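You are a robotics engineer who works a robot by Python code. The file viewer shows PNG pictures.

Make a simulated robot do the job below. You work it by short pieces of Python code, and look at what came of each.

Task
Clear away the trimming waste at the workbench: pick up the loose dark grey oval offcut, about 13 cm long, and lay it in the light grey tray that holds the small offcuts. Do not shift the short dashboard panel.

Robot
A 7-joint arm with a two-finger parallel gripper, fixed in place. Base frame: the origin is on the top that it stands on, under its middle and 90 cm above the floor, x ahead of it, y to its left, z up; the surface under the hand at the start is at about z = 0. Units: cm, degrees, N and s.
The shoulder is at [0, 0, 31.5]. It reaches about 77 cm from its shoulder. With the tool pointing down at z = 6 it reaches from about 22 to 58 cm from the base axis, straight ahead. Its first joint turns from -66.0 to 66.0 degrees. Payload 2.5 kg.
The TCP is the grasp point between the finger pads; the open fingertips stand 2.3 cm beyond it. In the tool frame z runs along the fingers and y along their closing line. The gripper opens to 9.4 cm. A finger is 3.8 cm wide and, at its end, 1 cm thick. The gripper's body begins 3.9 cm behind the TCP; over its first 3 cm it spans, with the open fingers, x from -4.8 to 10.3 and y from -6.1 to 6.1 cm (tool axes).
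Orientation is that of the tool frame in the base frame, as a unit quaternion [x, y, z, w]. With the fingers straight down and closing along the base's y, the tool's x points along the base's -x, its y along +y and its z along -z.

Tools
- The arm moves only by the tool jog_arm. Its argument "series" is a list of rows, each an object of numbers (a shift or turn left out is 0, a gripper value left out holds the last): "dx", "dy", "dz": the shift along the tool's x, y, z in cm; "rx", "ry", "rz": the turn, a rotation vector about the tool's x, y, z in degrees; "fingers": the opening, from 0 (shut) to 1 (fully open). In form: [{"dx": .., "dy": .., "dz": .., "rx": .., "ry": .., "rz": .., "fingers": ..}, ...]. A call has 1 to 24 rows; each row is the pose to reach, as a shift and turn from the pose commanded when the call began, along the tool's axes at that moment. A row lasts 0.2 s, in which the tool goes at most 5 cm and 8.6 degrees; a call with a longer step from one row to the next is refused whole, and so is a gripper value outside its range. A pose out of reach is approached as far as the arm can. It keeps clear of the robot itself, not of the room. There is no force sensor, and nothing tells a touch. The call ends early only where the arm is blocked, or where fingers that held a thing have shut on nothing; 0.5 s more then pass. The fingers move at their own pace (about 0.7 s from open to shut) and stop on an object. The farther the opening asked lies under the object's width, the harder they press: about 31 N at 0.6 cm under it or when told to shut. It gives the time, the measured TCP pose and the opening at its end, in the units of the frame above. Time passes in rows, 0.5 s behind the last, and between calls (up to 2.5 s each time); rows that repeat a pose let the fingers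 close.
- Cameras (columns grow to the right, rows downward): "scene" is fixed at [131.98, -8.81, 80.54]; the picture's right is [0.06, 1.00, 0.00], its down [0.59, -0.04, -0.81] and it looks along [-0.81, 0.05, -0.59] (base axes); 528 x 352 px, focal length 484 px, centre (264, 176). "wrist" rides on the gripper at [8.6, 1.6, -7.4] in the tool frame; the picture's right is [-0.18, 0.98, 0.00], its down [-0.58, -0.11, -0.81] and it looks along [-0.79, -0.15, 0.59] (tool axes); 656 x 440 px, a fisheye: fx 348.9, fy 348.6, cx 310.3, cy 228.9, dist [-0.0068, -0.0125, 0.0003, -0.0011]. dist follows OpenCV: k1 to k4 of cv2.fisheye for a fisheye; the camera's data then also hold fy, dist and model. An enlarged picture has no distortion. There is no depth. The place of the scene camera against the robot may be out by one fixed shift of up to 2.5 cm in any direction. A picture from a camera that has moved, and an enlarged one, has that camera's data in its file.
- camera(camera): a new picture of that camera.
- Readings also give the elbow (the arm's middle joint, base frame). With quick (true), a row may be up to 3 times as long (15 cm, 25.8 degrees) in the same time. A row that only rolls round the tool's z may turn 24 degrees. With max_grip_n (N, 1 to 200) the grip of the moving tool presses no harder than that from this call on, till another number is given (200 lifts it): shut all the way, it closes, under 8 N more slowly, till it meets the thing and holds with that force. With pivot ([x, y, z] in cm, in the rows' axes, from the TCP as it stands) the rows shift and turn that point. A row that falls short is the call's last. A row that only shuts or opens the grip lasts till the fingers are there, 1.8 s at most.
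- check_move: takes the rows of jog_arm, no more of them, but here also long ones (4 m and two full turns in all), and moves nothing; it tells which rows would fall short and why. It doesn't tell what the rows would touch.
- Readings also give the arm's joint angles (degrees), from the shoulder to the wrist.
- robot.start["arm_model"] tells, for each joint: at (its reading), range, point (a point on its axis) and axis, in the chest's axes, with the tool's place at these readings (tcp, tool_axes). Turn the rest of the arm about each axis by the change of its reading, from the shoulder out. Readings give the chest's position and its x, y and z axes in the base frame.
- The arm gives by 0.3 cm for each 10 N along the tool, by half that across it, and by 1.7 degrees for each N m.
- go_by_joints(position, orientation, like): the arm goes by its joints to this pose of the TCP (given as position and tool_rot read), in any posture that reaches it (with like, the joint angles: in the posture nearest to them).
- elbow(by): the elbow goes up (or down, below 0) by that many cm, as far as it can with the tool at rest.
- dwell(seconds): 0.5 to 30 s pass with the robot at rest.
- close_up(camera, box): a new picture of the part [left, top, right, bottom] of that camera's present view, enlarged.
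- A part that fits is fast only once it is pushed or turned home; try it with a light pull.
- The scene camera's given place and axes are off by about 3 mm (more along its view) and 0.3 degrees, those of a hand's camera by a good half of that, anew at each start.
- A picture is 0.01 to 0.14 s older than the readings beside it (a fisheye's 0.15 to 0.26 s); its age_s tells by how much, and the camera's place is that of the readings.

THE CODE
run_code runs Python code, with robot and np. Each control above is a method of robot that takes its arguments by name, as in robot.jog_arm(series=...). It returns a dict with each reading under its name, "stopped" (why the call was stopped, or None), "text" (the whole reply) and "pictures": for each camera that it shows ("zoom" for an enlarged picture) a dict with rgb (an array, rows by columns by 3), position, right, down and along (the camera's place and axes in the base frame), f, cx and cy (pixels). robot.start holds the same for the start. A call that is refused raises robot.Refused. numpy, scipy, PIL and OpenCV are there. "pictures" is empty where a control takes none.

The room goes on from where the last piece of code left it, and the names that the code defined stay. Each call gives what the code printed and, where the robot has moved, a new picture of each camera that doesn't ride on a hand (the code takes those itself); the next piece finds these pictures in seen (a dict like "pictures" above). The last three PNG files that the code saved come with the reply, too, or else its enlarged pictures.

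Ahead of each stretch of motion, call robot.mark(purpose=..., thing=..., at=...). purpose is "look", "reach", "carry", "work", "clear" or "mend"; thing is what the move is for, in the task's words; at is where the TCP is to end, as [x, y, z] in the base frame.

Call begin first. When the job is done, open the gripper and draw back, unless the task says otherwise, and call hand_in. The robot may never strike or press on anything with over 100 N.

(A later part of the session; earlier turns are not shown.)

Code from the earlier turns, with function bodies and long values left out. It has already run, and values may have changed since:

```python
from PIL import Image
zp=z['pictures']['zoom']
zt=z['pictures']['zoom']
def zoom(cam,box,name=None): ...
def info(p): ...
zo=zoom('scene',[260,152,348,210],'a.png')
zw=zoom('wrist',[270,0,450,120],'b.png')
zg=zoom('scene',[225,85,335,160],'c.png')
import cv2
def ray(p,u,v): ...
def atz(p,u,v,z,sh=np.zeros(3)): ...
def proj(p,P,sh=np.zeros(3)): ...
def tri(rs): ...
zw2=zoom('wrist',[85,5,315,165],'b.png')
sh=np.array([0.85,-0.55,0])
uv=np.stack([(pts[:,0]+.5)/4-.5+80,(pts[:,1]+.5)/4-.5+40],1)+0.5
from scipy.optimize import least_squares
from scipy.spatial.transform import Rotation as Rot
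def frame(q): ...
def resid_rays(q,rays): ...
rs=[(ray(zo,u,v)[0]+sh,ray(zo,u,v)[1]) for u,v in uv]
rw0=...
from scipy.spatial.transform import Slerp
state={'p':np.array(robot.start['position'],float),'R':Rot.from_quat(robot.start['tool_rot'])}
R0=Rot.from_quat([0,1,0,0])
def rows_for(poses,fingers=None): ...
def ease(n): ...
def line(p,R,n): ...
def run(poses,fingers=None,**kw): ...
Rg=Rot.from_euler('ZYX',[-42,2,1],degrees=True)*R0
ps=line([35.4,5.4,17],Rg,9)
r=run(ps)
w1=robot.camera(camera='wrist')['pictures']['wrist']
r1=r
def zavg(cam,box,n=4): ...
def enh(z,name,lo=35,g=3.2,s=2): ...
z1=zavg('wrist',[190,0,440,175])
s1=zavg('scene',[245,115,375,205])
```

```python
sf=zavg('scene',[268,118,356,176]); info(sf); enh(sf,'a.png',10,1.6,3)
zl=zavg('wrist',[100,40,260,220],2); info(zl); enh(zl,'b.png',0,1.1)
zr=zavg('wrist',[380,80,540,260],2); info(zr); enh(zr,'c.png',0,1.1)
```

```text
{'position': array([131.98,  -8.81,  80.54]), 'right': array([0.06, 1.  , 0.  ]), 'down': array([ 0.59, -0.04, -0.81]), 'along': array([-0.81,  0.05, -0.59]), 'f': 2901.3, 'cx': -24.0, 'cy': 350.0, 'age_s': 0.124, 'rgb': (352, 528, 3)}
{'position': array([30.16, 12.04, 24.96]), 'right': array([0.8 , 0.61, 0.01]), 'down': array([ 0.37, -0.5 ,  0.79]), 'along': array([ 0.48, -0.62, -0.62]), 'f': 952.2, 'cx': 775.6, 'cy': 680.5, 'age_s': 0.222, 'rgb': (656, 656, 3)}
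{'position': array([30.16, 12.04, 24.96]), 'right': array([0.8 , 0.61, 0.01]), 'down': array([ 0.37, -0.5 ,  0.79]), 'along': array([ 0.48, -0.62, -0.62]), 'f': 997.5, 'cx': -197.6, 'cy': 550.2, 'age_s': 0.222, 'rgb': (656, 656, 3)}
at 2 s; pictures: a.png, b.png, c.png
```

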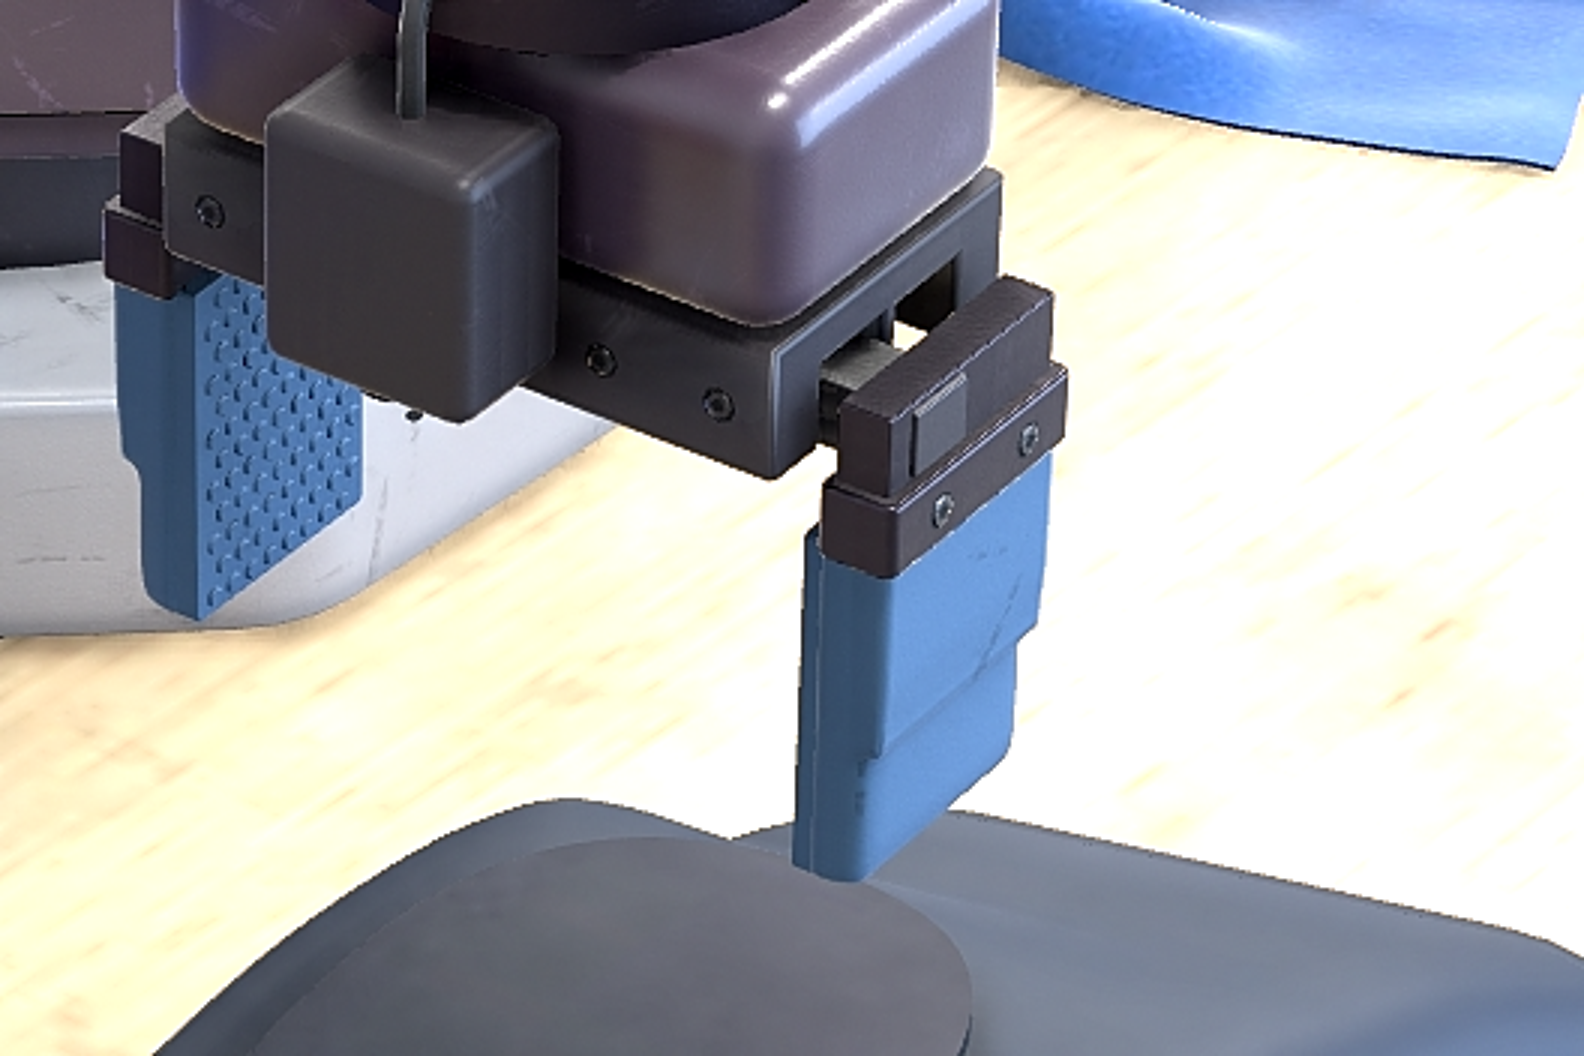

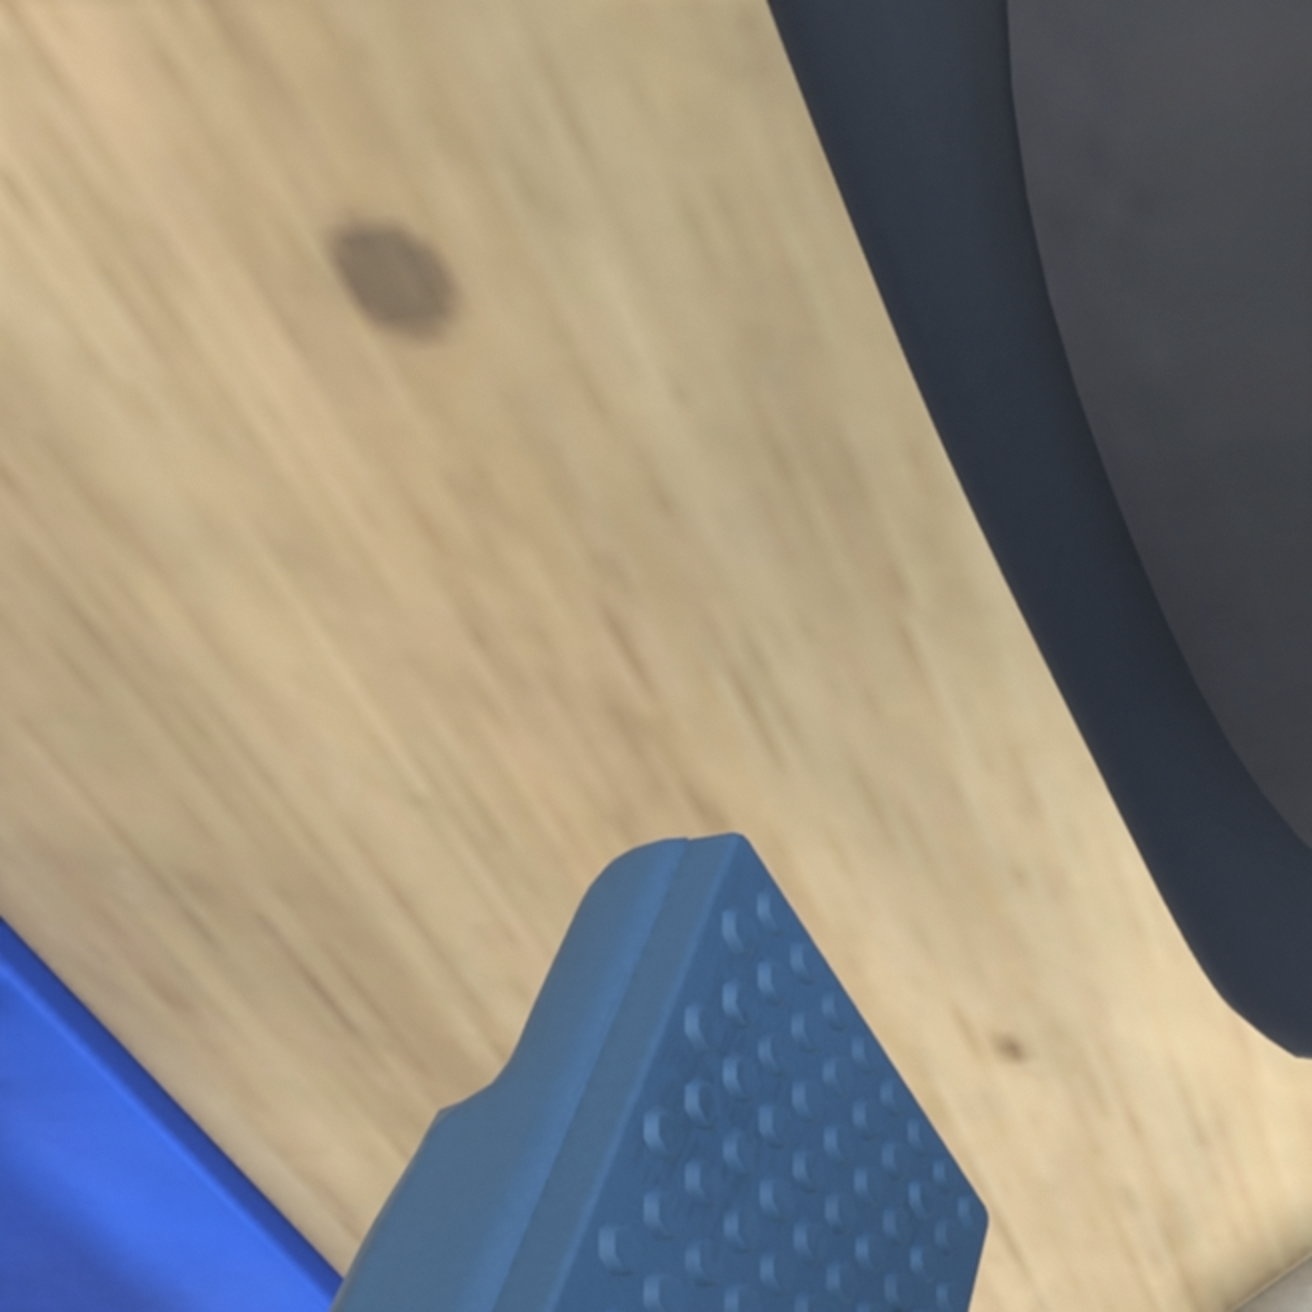

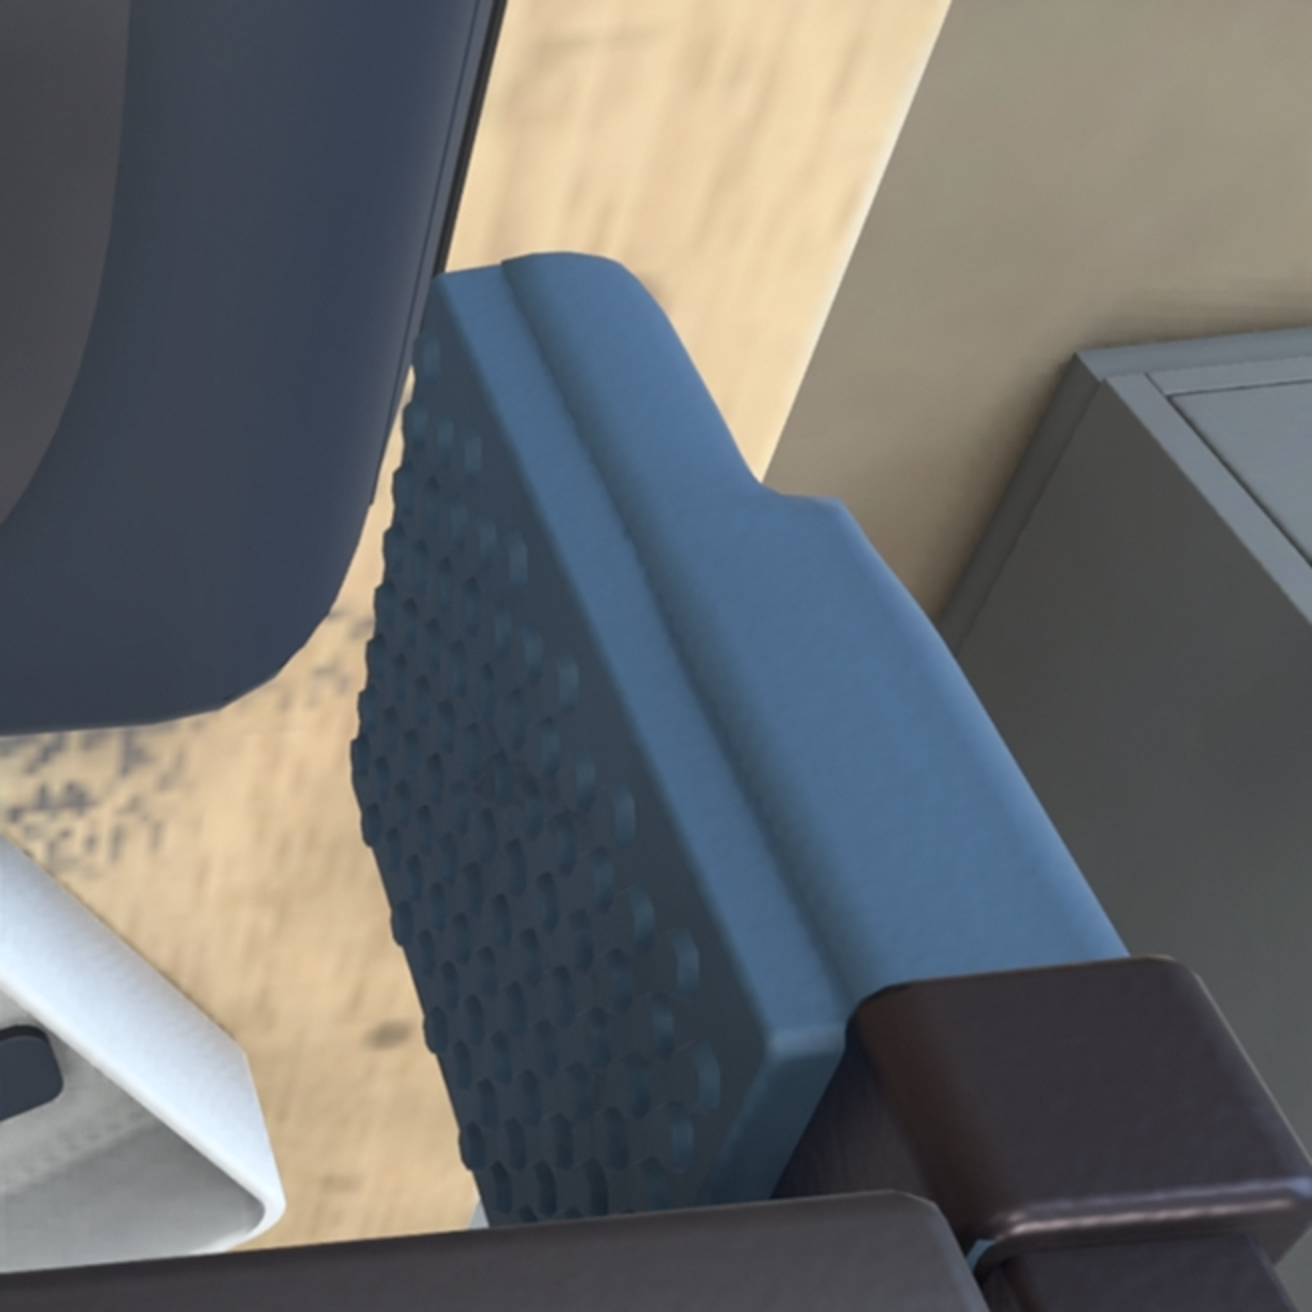

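```python
from scipy.ndimage import map_coordinates, gaussian_filter
from scipy.interpolate import splprep, splev
def refine(z,uv,n=60,closed=False,w=3.0):
    uv=np.array(uv,float)
    if closed: uv=np.r_[uv,uv[:1]]
    tck,_=splprep(uv.T,s=len(uv)*0.15,per=closed)
    t=np.linspace(0.01,0.99,n); P=np.array(splev(t,tck)).T; T=np.array(splev(t,tck,der=1)).T
    N=np.stack([T[:,1],-T[:,0]],1);N/=np.linalg.norm(N,axis=1)[:,None]
    g=gaussian_filter(np.asarray(z['rgb'],float)[...,0],0.7); out=[]
    s=np.arange(-w,w+.01,0.1)
    for p,nn in zip(P,N):
        q=p+s[:,None]*nn-0.5
        pr=map_coordinates(g,[q[:,1],q[:,0]],order=3,mode='nearest')
        out.append(p+s[np.argmax(np.abs(np.gradient(pr)))]*nn)
    out=np.array(out); print('moved',np.linalg.norm(out-P,axis=1).mean())
    return out
uv1=np.array([(278,2),(247,75),(225,160),(213,240),(211,320),(216,410),(228,490),(247,580),(275,665),(305,745),(340,825),(385,905),(430,965),(490,1020),(570,1055),(660,1066),(740,1058),(820,1035),(890,990),(940,922),(975,840),(995,750),(1008,640),(1015,520),(1017,400),(1010,280),(993,180),(968,85),(935,2)])/2
uv1r=refine(z1,uv1,50)
poses={0:(np.array(robot.start['position']),Rot.from_quat(robot.start['tool_rot'])),1:(np.array(r1['position']),Rot.from_quat(r1['tool_rot']))}
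# more exact tool rotation from the camera axes
def camR(p): return np.stack([p['right'],p['down'],p['along']],1)
def cray(x,p,k,u,v):
    o,d=ray(p,u,v)
    return cfix(x,k,o,d)
def cfix(x,k,o,d):
    if k is None: return o+x[0:3],Rot.from_rotvec(x[3:6],degrees=True).apply(d)
    R=poses[k][1]
    return o+R.apply(x[6:9]),Rot.from_rotvec(R.apply(x[9:12]),degrees=True).apply(d)
knots=[[(zw,0,931/2,559/2),(zp,None,277,345.5)],
       [(zw,0,336/2,1246/2),(zt,None,447,333),(zr,1,386/2,1035/2)],
       [(zl,1,394/2,279/2),(s1,None,101/2,526/2)]]
free=[[(zw,0,281/2,243/2),(zp,None,137,279)],[(zw,0,445/2,389/2),(zp,None,168,289)]]
fing=[(zl,1,1,740/2,831/2,(1,-1)),(zl,1,1,990/2,1216/2,(-1,-1)),(zr,1,1,435/2,276/2,(1,1)),(zr,1,1,355/2,755/2,(-1,1)),
      (sf,None,1,199/3,621/3,(-1,-1)),(sf,None,1,362/3,499/3,(1,-1)),(sf,None,1,792/3,863/3,(-1,1)),
      (zg,None,0,334/2,603/2,(-1,-1)),(zg,None,0,758/2,590/2,(-1,1))]
def mk(p,k,uvs):
    rr=[ray(p,u,v) for u,v in uvs]; return (k,np.array([r[0] for r in rr]),np.array([r[1] for r in rr]))
outl=[mk(zo,None,uv),mk(z1,1,uv1r),mk(zw,0,np.array([(430,0),(480,19),(545,28),(620,19),(680,0)])/2),mk(zw2,0,np.array([(1230,0),(1262,62),(1310,120)])/2)]
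C0=np.array([35.3,5.7,8.3]);F0=Rot.from_euler('Z',-42,degrees=True)
K=6
def surf(s,X,Y): return s[0]+s[1]*X+s[2]*Y+s[3]*X*X+s[4]*X*Y
def rad(c,th):
    base=(np.abs(np.cos(th)/6.5)**2.5+np.abs(np.sin(th)/4.3)**2.5)**(-1/2.5)
    return base*(1+c[0]+sum(c[2*k-1]*np.cos(k*th)+c[2*k]*np.sin(k*th) for k in range(1,K+1)))
def hit(x,o_):
    k,O,D=o_; O,D=cfix(x,k,O,D); O=F0.inv().apply(O-C0);D=F0.inv().apply(D)
    s=x[16:21]; t=(s[0]-O[:,2])/D[:,2]
    for i in range(12):
        P=O+D*t[:,None]; t=(surf(s,P[:,0],P[:,1])-O[:,2])/D[:,2]
    return O+D*t[:,None]
def res(x,wc=1,parts=False):
    R={}
    R['prior']=np.r_[x[0:3]/1.5,x[3:6]/0.25,x[6:9]/0.15,x[9:12]/0.15,(x[12]-1.9)/0.05,(x[13]-4.75)/0.07,(x[14]-2.3)/0.05,x[15]/0.15,x[19:21]/0.03*wc,x[21:]/0.2]
    a=[]
    for kn in knots:
        rr=[cray(x,*o) for o in kn];P,_=tri(rr);a.append([(P[2]-x[15])/0.06])
        for o,d in rr:a.append(np.cross(P-o,d)/0.06)
    for kn in free:
        rr=[cray(x,*o) for o in kn];P,_=tri(rr)
        for o,d in rr:a.append(np.cross(P-o,d)/0.1)
    R['knots']=np.concatenate(a);a=[]
    for p,k,kp,u,v,(sx,sy) in fing:
        o,d=cray(x,p,k,u,v);P=poses[kp][0]+poses[kp][1].apply([sx*x[12],sy*x[13],x[14]])
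        a.append(np.cross(P-o,d)/0.04)
    R['fing']=np.concatenate(a)
    for i,o_ in enumerate(outl):
        P=hit(x,o_);R['o%d'%i]=(np.hypot(P[:,0],P[:,1])-rad(x[21:],np.arctan2(P[:,1],P[:,0])))/0.06
    return R if parts else np.concatenate(list(R.values()))
x0=np.zeros(21+2*K+1);x0[:3]=sh;x0[12:15]=[1.9,4.75,2.3]
def outline(x):
    th=np.linspace(0,2*np.pi,360,endpoint=False);rr=rad(x[21:],th);X=rr*np.cos(th);Y=rr*np.sin(th)
    return np.stack([X,Y,surf(x[16:21],X,Y)],1)
def report(s,wc):
    x=s.x
    print('cam',x[:12],'fing',x[12:15],'table',x[15].round(2),'surf',np.round(x[16:21],4).tolist())
    print({k:round(float(np.sqrt(np.mean(v**2))),2) for k,v in res(x,wc,True).items()})
    cov=np.linalg.inv(s.jac.T@s.jac);print('sd surf',np.sqrt(np.diag(cov))[16:21].round(4).tolist())
    L=outline(x);print(cv2.minAreaRect(L[:,:2].astype(np.float32)),L[np.argmax(L[:,1])],L[np.argmin(L[:,1])],L[np.argmax(L[:,0])],L[np.argmin(L[:,0])])
for wc in (100,1):
    s=least_squares(res,x0,args=(wc,));report(s,wc)
xs=s.x
```

```text
moved 0.5140000000000007
cam [-0.28 -0.97 -1.94  0.27  0.22 -0.22 -0.11  0.02 -0.    0.06  0.24 -0.26] fing [1.84 4.79 2.28] table -0.16 surf [-0.3994, -0.0703, -0.0067, -0.0003, -0.0]
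{'prior': 0.71, 'knots': 0.77, 'fing': 0.85, 'o0': 0.76, 'o1': 0.58, 'o2': 0.34, 'o3': 0.46}
sd surf [0.0582, 0.0041, 0.0062, 0.0003, 0.0003]
((0.08047008514404297, 0.1282949447631836), (8.417963027954102, 13.07718276977539), 89.95002746582031) [-1.    4.34 -0.36] [ 0.29 -4.08 -0.39] [ 6.62  0.35 -0.88] [-6.46  0.79  0.04]
cam [-0.31 -0.89 -2.03  0.25  0.25 -0.19 -0.1   0.04 -0.01  0.07  0.26 -0.25] fing [1.84 4.8  2.28] table -0.16 surf [-0.2301, -0.0587, -0.0214, -0.0069, 0.0007]
{'prior': 0.69, 'knots': 0.76, 'fing': 0.82, 'o0': 0.54, 'o1': 0.35, 'o2': 0.25, 'o3': 0.33}
sd surf [0.0673, 0.0046, 0.0074, 0.0013, 0.0015]
((-0.04462099075317383, 0.18413734436035156), (8.315574645996094, 13.306693077087402), 89.17041015625) [-1.09  4.36 -0.27] [ 0.21 -3.97 -0.16] [ 6.61  0.35 -0.92] [-6.69  0.7  -0.16]
at 2 s; pictures: none, as the robot has not moved
```

```python
so=zavg('scene',[260,152,348,210],6)
e=(np.clip(so['rgb']/110,0,1)**0.6*255).astype(np.uint8)
Image.fromarray(e[110:290,90:390]).resize((1500,900),Image.BICUBIC).save('a.png')
for u in (130,160,192,230,270,300,320,340,355):
    col=so['rgb'][:,u].mean(1); j=110+np.argmin(col[110:275]); print(u,j,col[j-8:j+12].round().astype(int))
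L=outline(xs);W=F0.apply(L)+C0
def sproj(x,p,P):
    o=p['position']+x[:3]
    return proj(p,Rot.from_rotvec(x[3:6],degrees=True).inv().apply(np.atleast_2d(P)-o)+p['position'])
for i in (0,60,90,120,270): print(i,sproj(xs,so,W[i]),sproj(xs,so,W[i]-[0,0,.3]))
```

```text
130 245 [78 78 77 77 78 79 88 35 12 18 18 17 14 40 40 40 41 44 45 48]
160 257 [80 80 79 80 79 79 81 96  8 14 16 16 16 12 31 34 32 38 38 45]
192 262 [78 78 78 78 77 79 89 37 14 19 18 18 16 25 38 34 38 39 42 46]
230 257 [81 81 81 80 80 79 85 72 18 24 24 24 24 21 39 35 38 40 44 48]
270 241 [78 79 79 80 80 82 89 60 31 36 36 36 33 37 43 49 49 52 52 57]
300 219 [76 77 78 78 78 79 84 71 31 36 40 40 38 39 51 59 59 59 60 62]
320 201 [82 82 81 81 80 82 87 72 34 37 39 39 35 41 66 62 62 64 64 66]
340 182 [84 86 86 86 85 86 91 90 34 39 42 42 41 42 54 64 63 62 63 65]
355 170 [85 86 92 76 40 42 45 44 40 53 72 69 69 69 69 70 70 71 73 74]
0 [[138.69 247.35]] [[138.49 253.27]]
60 [[284.98 229.12]] [[284.56 235.05]]
90 [[321.46 198.61]] [[320.99 204.51]]
120 [[353.93 168.11]] [[353.42 173.99]]
270 [[156.2  121.55]] [[155.98 127.37]]
at 2 s; pictures: a.png
```

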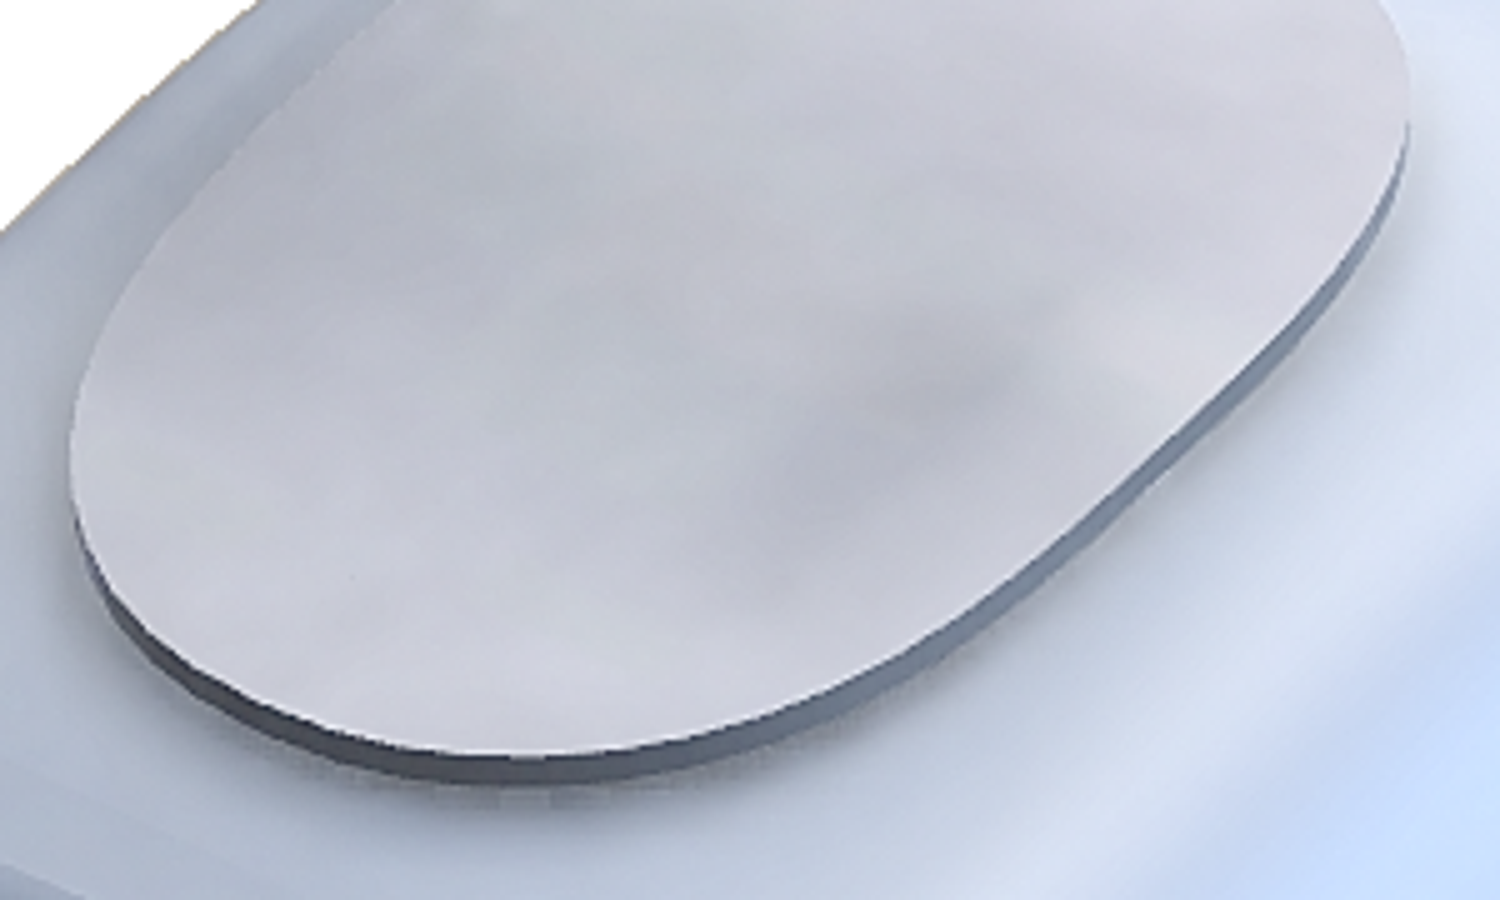

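```python
Rp=Rot.from_euler('ZYX',[-42.5,3.7,-0.7],degrees=True); nrm=Rp.apply([0,0,1])
ctr=C0+F0.apply([0,0.16,-0.28])
Rg=Rp*R0
off=np.array([-0.02,0.03,0.15])
tgt=ctr+nrm*(2.3+0.8)
print(ctr,tgt)
robot.mark(purpose='reach',thing='dark grey oval offcut',at=[float(v) for v in ctr+nrm*1.95])
r2=run(line(tgt-off,Rg,6))
z2=zavg('wrist',[150,10,470,230]); info(z2); enh(z2,'a.png',20,2.4)
s2=zavg('scene',[256,148,344,206]); info(s2); enh(s2,'b.png',10,1.8,3)
```

```text
[35.41  5.82  8.02] [35.58  5.71 11.11]
time_s: 3.9
position: [35.44, 5.63, 10.96]
tool_rot: [0.362, 0.931, 0.006, -0.033]
finger_gap: 9.38
joint angles: [-13.0, 38.3, -5.9, 114.6, 11.9, 30.7, 40.3]
elbow: [20.46, 4.54, 53.22]
joints allow a turn about the tool's z of: [170.0, -270.0]
chest position: [0.01, -0.02, 31.39]
chest axes: [[1.0, 0.0, 0.0], [0.0, 1.0, 0.0], [0.0, 0.0, 1.0]] 
stopped None err [-0.16 -0.05 -0.  ] [ 0.03  0.08 -0.02]
{'position': array([30.66, 12.41, 18.9 ]), 'right': array([ 0.8 ,  0.6 , -0.02]), 'down': array([ 0.4 , -0.5 ,  0.77]), 'along': array([ 0.45, -0.62, -0.64]), 'f': 557.1, 'cx': 328.6, 'cy': 551.4, 'age_s': 0.247, 'rgb': (656, 656, 3)}
{'position': array([131.98,  -8.81,  80.54]), 'right': array([0.06, 1.  , 0.  ]), 'down': array([ 0.59, -0.04, -0.81]), 'along': array([-0.81,  0.05, -0.59]), 'f': 2901.3, 'cx': 48.0, 'cy': 170.0, 'age_s': 0.115, 'rgb': (352, 528, 3)}
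at 4 s; pictures: scene, a.png, b.png
```

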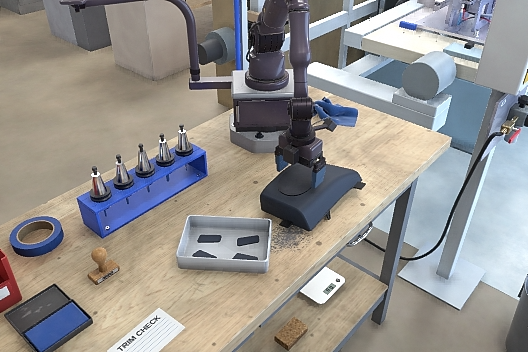

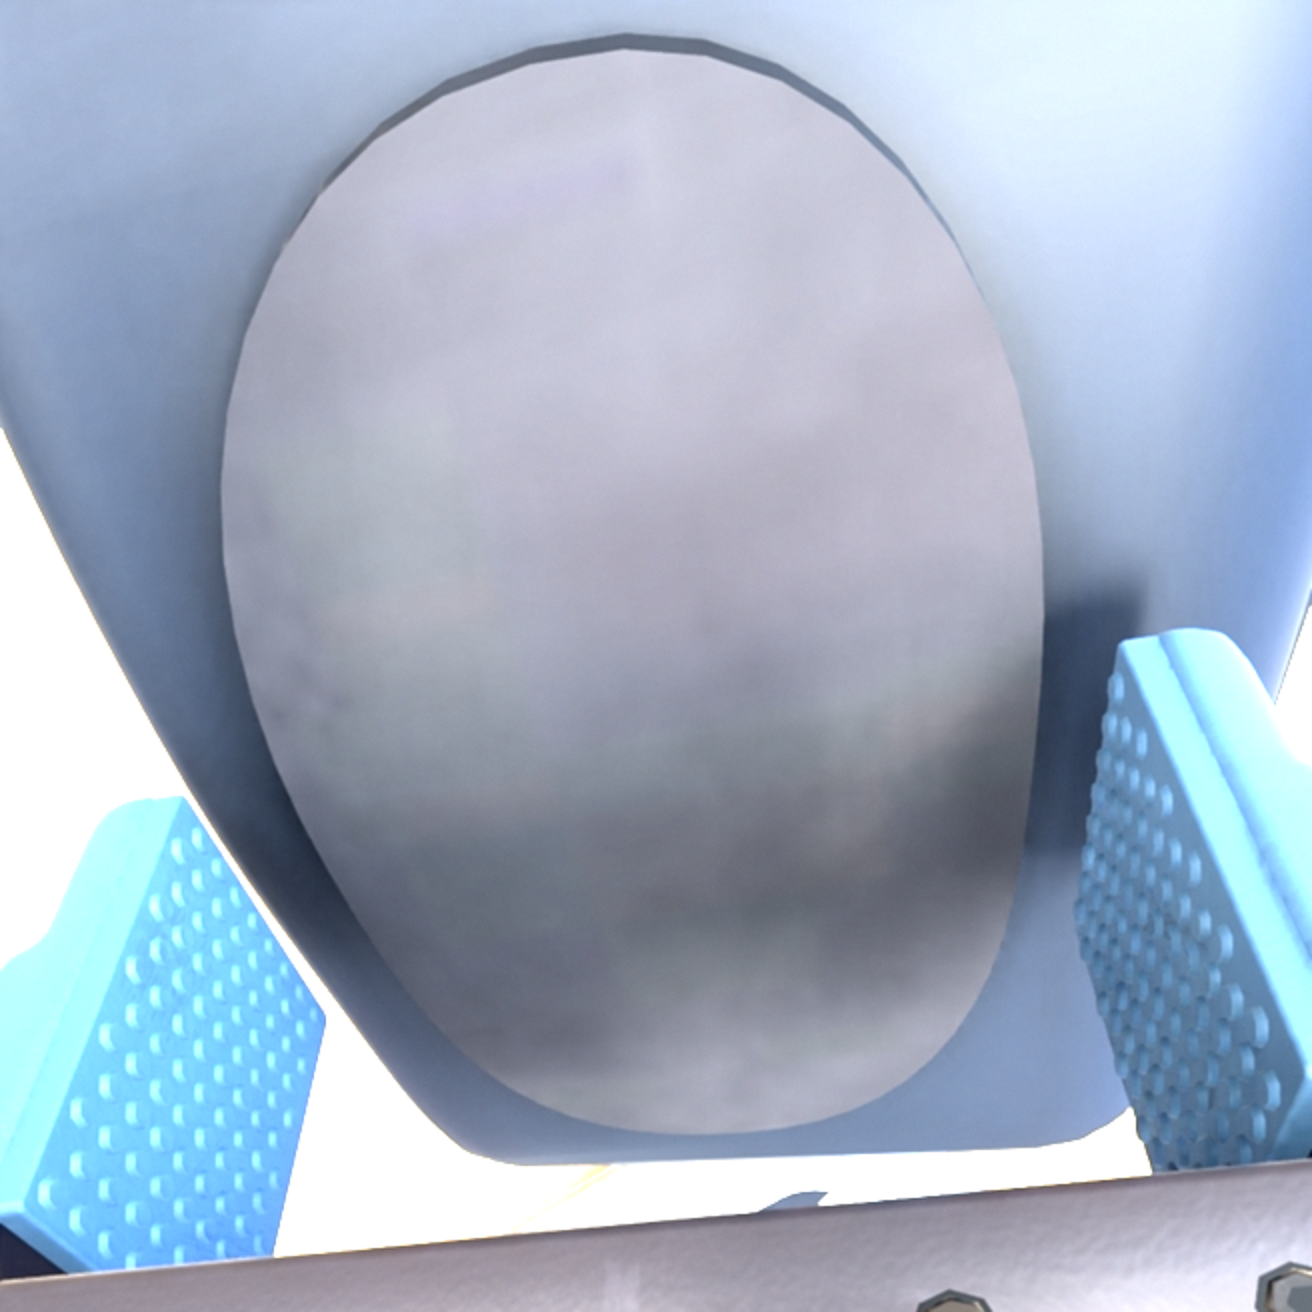

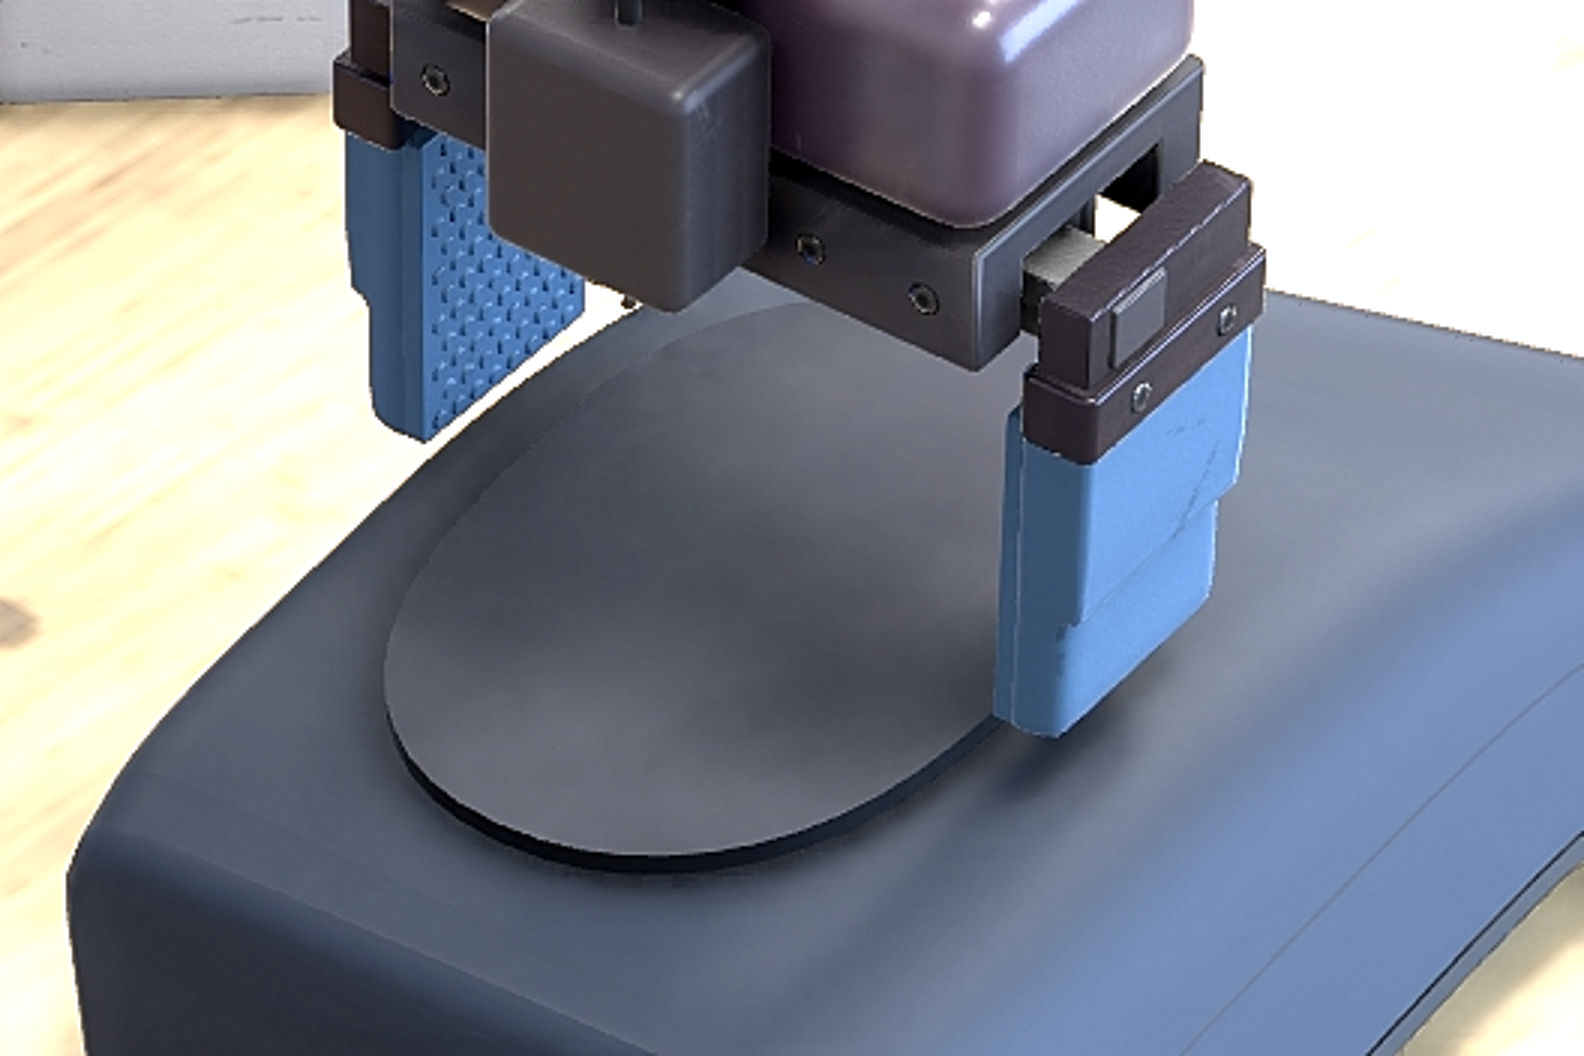

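```python
poses[2]=(np.array(r2['position']),Rot.from_quat(r2['tool_rot']))
uv2=np.array([(625,48),(532,64),(445,94),(378,137),(322,193),(280,254),(246,333),(228,410),(221,485),(224,560),(235,635),(255,705),(280,775),(312,840),(345,900),(385,965),(425,1018),(470,1062),(540,1105),(620,1128),(700,1135),(780,1128),(860,1106),(920,1070),(965,1020),(993,968),(1015,890),(1030,800),(1040,710),(1044,620),(1041,540),(1031,455),(1012,375),(985,305),(950,240),(905,176),(848,121),(782,81),(706,56)])/2
uv2r=refine(z2,uv2,70,True,2.0)
outl.append(mk(z2,2,uv2r))
fing+=[(s2,None,2,426/3,442/3,(-1,-1)),(s2,None,2,584/3,313/3,(1,-1)),(s2,None,2,994/3,716/3,(-1,1)),
       (z2,2,2,183/2,796/2,(1,-1)),(z2,2,2,327/2,1020/2,(-1,-1)),(z2,2,2,1122/2,641/2,(1,1))]
poses0=dict(poses)
def res2(y,wc=1,parts=False):
    x=y[:-18];e=y[-18:].reshape(3,6)
    global cfix_e
    cfix_e=e
    for k in range(3): poses[k]=(poses0[k][0]+e[k,:3],Rot.from_rotvec(e[k,3:],degrees=True)*poses0[k][1])
    R=res(x,wc,True);R['pose']=(e/np.array([.06]*3+[.1]*3)).ravel()
    return R if parts else np.concatenate(list(R.values()))
def cfix(x,k,o,d):
    if k is None: return o+x[0:3],Rot.from_rotvec(x[3:6],degrees=True).apply(d)
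    dR=poses[k][1]*poses0[k][1].inv()
    o=dR.apply(o-poses0[k][0])+poses[k][0]; d=dR.apply(d)
    R=poses[k][1]
    return o+R.apply(x[6:9]),Rot.from_rotvec(R.apply(x[9:12]),degrees=True).apply(d)
for wc in (100,1):
    s=least_squares(res2,np.r_[xs,np.zeros(18)],args=(wc,));y=s.x;x=y[:-18]
    print({k:round(float(np.sqrt(np.mean(v**2))),2) for k,v in res2(y,wc,True).items()})
    print('cam',x[:12],'fing',x[12:15],'table',x[15].round(2),'surf',np.round(x[16:21],4).tolist());print(y[-18:].reshape(3,6))
    W=F0.apply(outline(x))+C0;T=poses[2][1].inv().apply(W-poses[2][0])
    print(cv2.minAreaRect(T[:,:2].astype(np.float32)))
    for i in (0,66,90,114,180,246,270,294): print(i,T[i])
xs2=x
```

```text
moved 0.49571428571428666
{'prior': 0.69, 'knots': 0.52, 'fing': 1.07, 'o0': 1.18, 'o1': 0.36, 'o2': 0.25, 'o3': 0.71, 'o4': 0.53, 'pose': 0.81}
cam [-0.42 -0.96 -1.43  0.16 -0.03 -0.26 -0.15 -0.06  0.03 -0.07  0.14 -0.17] fing [1.85 4.78 2.28] table -0.17 surf [-0.4628, -0.0584, -0.0055, -0.0007, 0.0002]
[[-0.07 -0.02  0.03 -0.05  0.05 -0.11]
 [ 0.04  0.01 -0.01  0.08  0.02  0.24]
 [ 0.02  0.    0.01 -0.09  0.04 -0.06]]
((-0.06580352783203125, 0.10582733154296875), (13.31937313079834, 8.446566581726074), 0.09675893932580948)
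0 [-6.72  0.06  3.12]
66 [-1.91  4.29  3.09]
90 [-0.    4.33  3.1 ]
114 [1.93 4.29 3.12]
180 [ 6.54 -0.08  3.21]
246 [ 1.71 -4.05  3.19]
270 [-0.08 -4.11  3.17]
294 [-1.88 -4.03  3.16]
{'prior': 0.5, 'knots': 0.5, 'fing': 1.0, 'o0': 0.69, 'o1': 0.32, 'o2': 0.25, 'o3': 0.6, 'o4': 0.34, 'pose': 0.76}
cam [-0.47 -0.88 -1.74  0.14  0.09 -0.23 -0.11 -0.03 -0.   -0.04  0.13 -0.17] fing [1.86 4.79 2.28] table -0.14 surf [-0.2696, -0.0528, -0.0162, -0.0071, 0.0028]
[[-0.04 -0.03  0.02 -0.07  0.04 -0.1 ]
 [ 0.05  0.01 -0.02  0.09  0.01  0.22]
 [-0.01  0.02  0.02 -0.08  0.04 -0.05]]
((-0.06502056121826172, 0.16805744171142578), (13.40396785736084, 8.34419059753418), 0.38944700360298157)
0 [-6.76  0.06  3.18]
66 [-1.93  4.29  2.94]
90 [-0.02  4.34  2.97]
114 [1.91 4.32 3.04]
180 [ 6.58 -0.07  3.35]
246 [ 1.65 -3.95  2.97]
270 [-0.1  -3.99  2.94]
294 [-1.85 -3.92  2.96]
at 4 s; pictures: none, as the robot has not moved
```

```python
pg=state['p']+state['R'].apply([0,0.16,1.03])
robot.mark(purpose='reach',thing='dark grey oval offcut',at=[float(v) for v in pg])
r3=run(line(pg,Rg,3))
print(poses0[2][1].inv().apply(np.array(r3['position'])-poses0[2][0]))
z3=zavg('wrist',[150,10,470,230]); enh(z3,'a.png',10,1.6)
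s3=zavg('scene',[256,148,344,206]); enh(s3,'b.png',0,2.0,3)
```

```text
time_s: 4.7
position: [35.63, 5.76, 10.23]
tool_rot: [0.362, 0.931, 0.004, -0.034]
finger_gap: 9.38
joint angles: [-13.1, 39.7, -5.8, 114.0, 12.1, 30.2, 40.4]
elbow: [21.17, 4.32, 52.76]
joints allow a turn about the tool's z of: [170.0, -270.0]
chest position: [0.01, -0.02, 31.39]
chest axes: [[1.0, 0.0, 0.0], [0.0, 1.0, 0.0], [0.0, 0.0, 1.0]] 
stopped None err [-0.02 -0.08  0.3 ] [-0.14  0.27 -0.01]
[-0.1   0.23  0.72]
at 5 s; pictures: scene, a.png, b.png
```

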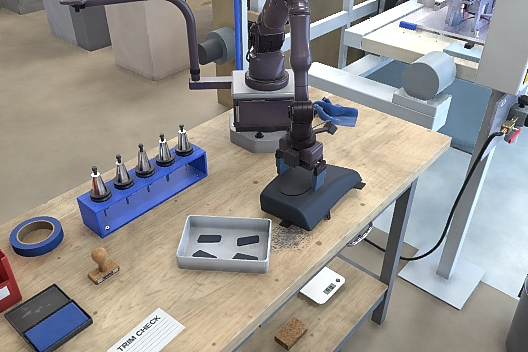

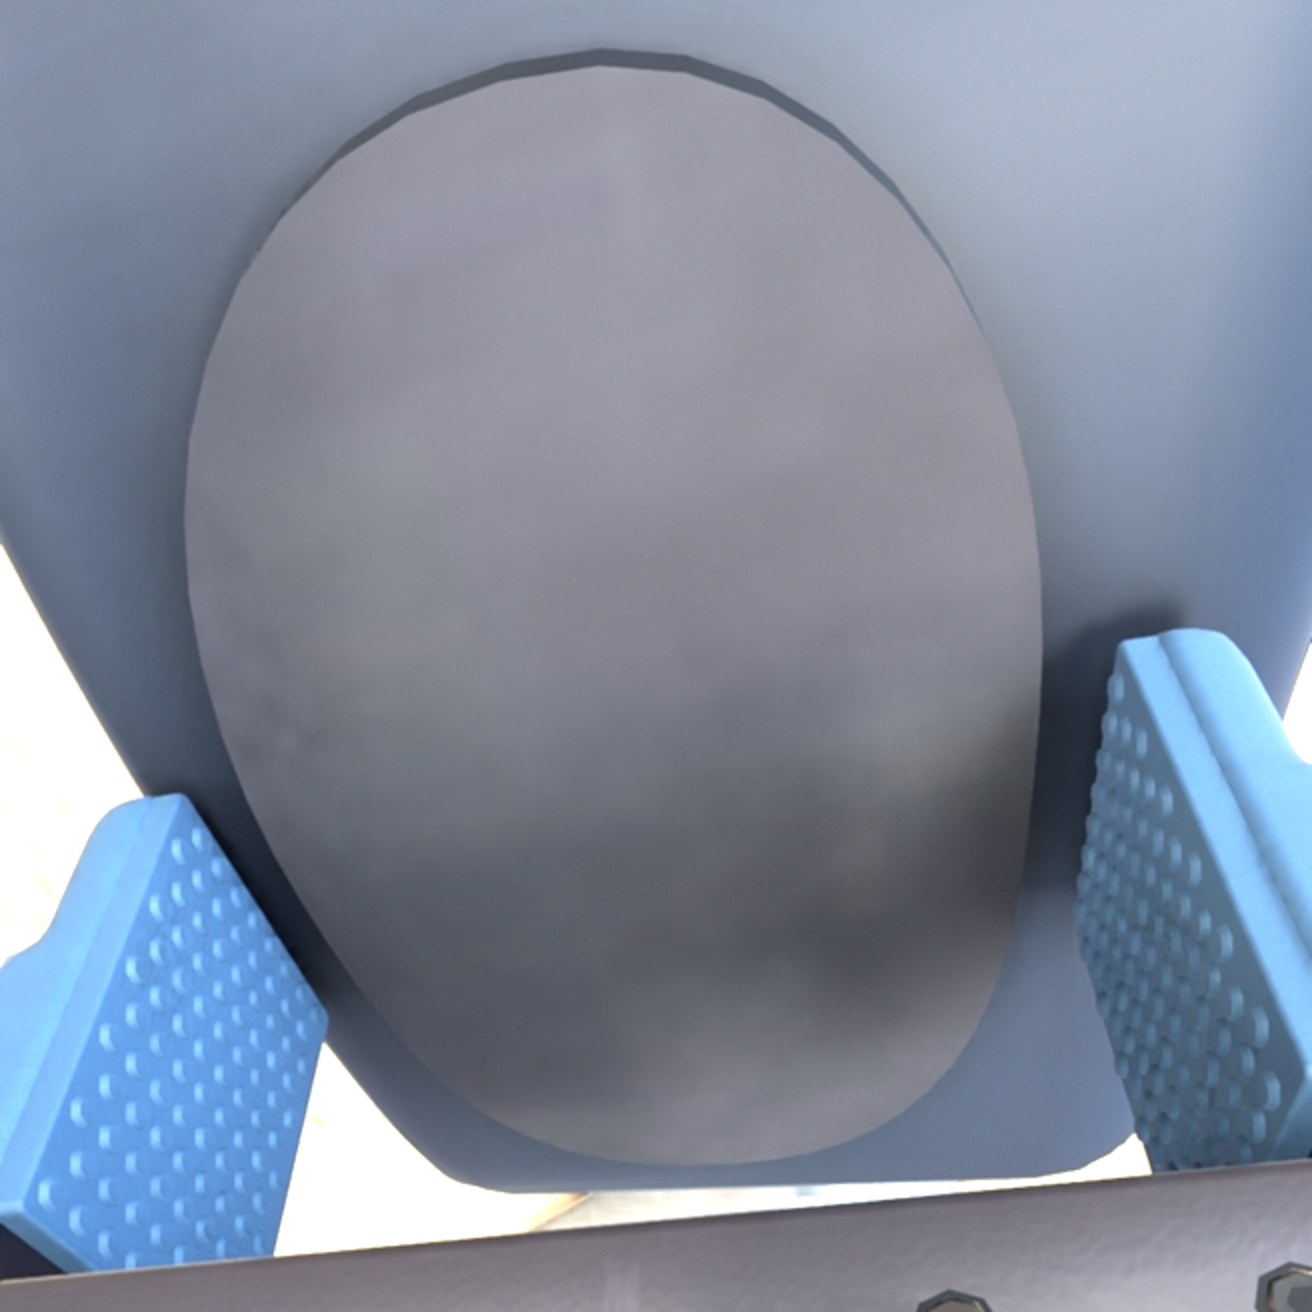

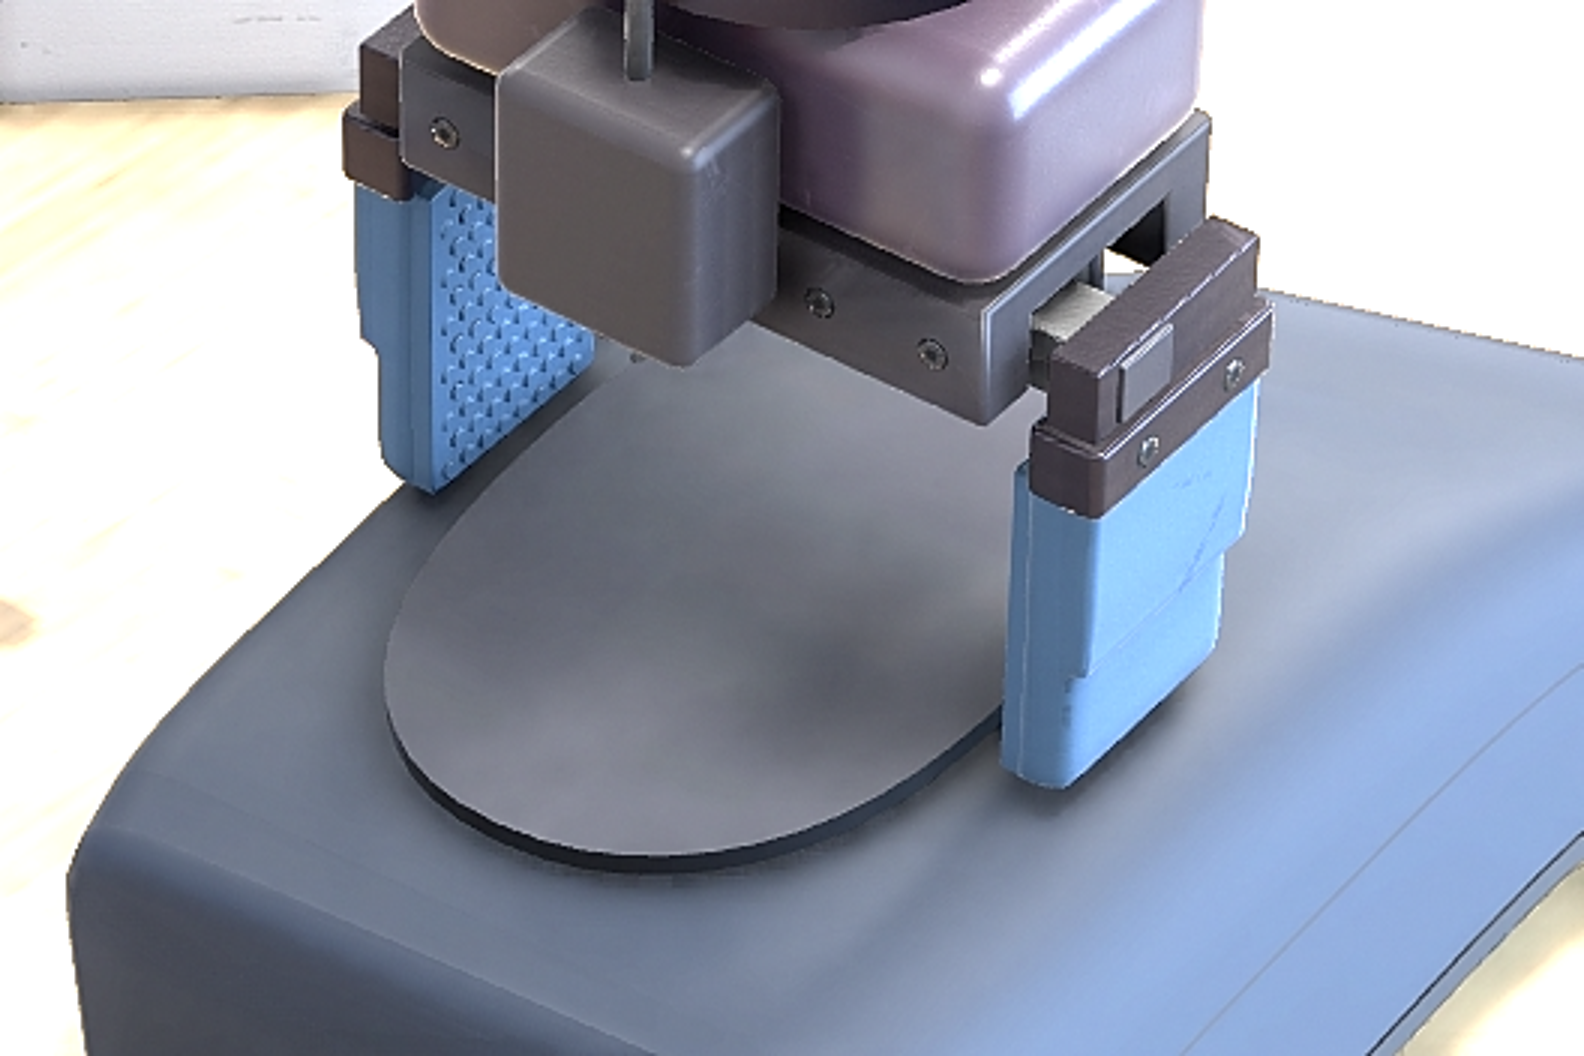

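```python
poses0[3]=(np.array(r3['position']),Rot.from_quat(r3['tool_rot']));poses[3]=poses0[3]
uv3=np.array([(600,65),(500,81),(410,113),(338,158),(283,216),(240,280),(206,362),(189,442),(184,518),(189,595),(203,672),(225,742),(251,812),(286,876),(322,936),(362,997),(405,1050),(455,1096),(525,1136),(605,1159),(690,1166),(775,1159),(850,1139),(915,1103),(962,1052),(990,1000),(1012,922),(1027,835),(1038,745),(1043,655),(1040,572),(1030,487),(1010,405),(983,335),(947,265),(898,198),(838,143),(767,99),(686,72)])/2
uv3r=refine(z3,uv3,70,True,2.0)
outl.append(mk(z3,3,uv3r))
fing+=[(s3,None,3,433/3,494/3,(-1,-1)),(s3,None,3,592/3,366/3,(1,-1)),(s3,None,3,1001/3,768/3,(-1,1))]
def res2(y,wc=1,parts=False):
    x=y[:-24];e=y[-24:].reshape(4,6)
    for k in range(4): poses[k]=(poses0[k][0]+e[k,:3],Rot.from_rotvec(e[k,3:],degrees=True)*poses0[k][1])
    R=res(x,wc,True);R['pose']=(e/np.array([.08]*3+[.12]*3)).ravel()
    return R if parts else np.concatenate(list(R.values()))
for wc in (100,1):
    s=least_squares(res2,np.r_[xs2,np.zeros(24)],args=(wc,));y=s.x;x=y[:-24]
    print({k:round(float(np.sqrt(np.mean(v**2))),2) for k,v in res2(y,wc,True).items()})
    print('cam',x[:12],'fing',x[12:15],'table',x[15].round(2),'surf',np.round(x[16:21],4).tolist());print(y[-24:].reshape(4,6))
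    W=F0.apply(outline(x))+C0;T=poses[3][1].inv().apply(W-poses[3][0])
    print(cv2.minAreaRect(T[:,:2].astype(np.float32)))
    for i in (0,66,90,114,180,246,270,294): print(i,T[i])
xs3=x
print(robot.camera(camera='wrist')['text'])
```

```text
moved 0.6957142857142868
{'prior': 0.75, 'knots': 0.47, 'fing': 1.17, 'o0': 1.34, 'o1': 0.4, 'o2': 0.29, 'o3': 0.78, 'o4': 0.38, 'o5': 0.44, 'pose': 0.76}
cam [-0.43 -0.84 -1.43  0.12 -0.03 -0.21 -0.16 -0.1   0.02 -0.12  0.12 -0.18] fing [1.85 4.77 2.28] table -0.16 surf [-0.4499, -0.0596, -0.0016, -0.0008, 0.0003]
[[-0.09 -0.01  0.04 -0.05  0.06 -0.15]
 [ 0.06  0.01 -0.    0.15  0.06  0.29]
 [ 0.03  0.02  0.01 -0.07  0.06 -0.06]
 [-0.01 -0.04  0.   -0.11 -0.04  0.01]]
((0.06278133392333984, -0.07588577270507812), (13.318024635314941, 8.464858055114746), 0.17875656485557556)
0 [-6.59 -0.13  2.4 ]
66 [-1.8   4.11  2.32]
90 [0.11 4.16 2.33]
114 [2.04 4.12 2.34]
180 [ 6.67 -0.25  2.47]
246 [ 1.83 -4.23  2.47]
270 [ 0.04 -4.3   2.46]
294 [-1.77 -4.22  2.46]
{'prior': 0.51, 'knots': 0.48, 'fing': 1.08, 'o0': 0.81, 'o1': 0.33, 'o2': 0.29, 'o3': 0.64, 'o4': 0.27, 'o5': 0.3, 'pose': 0.68}
cam [-0.47 -0.79 -1.77  0.11  0.1  -0.2  -0.11 -0.06 -0.01 -0.09  0.12 -0.18] fing [1.86 4.78 2.28] table -0.13 surf [-0.2597, -0.0537, -0.0138, -0.0073, 0.0035]
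[[-0.05 -0.02  0.03 -0.08  0.04 -0.13]
 [ 0.06  0.01 -0.02  0.15  0.03  0.26]
 [ 0.01  0.03  0.02 -0.05  0.06 -0.06]
 [-0.03 -0.03  0.01 -0.09 -0.03  0.01]]
((0.05394792556762695, -0.005505561828613281), (13.405157089233398, 8.353315353393555), 0.46591296792030334)
0 [-6.64 -0.12  2.46]
66 [-1.81  4.12  2.18]
90 [0.1  4.17 2.2 ]
114 [2.03 4.15 2.28]
180 [ 6.7  -0.24  2.61]
246 [ 1.78 -4.12  2.25]
270 [ 0.03 -4.17  2.23]
294 [-1.72 -4.09  2.26]
taken
at 5 s; pictures: none, as the robot has not moved
```

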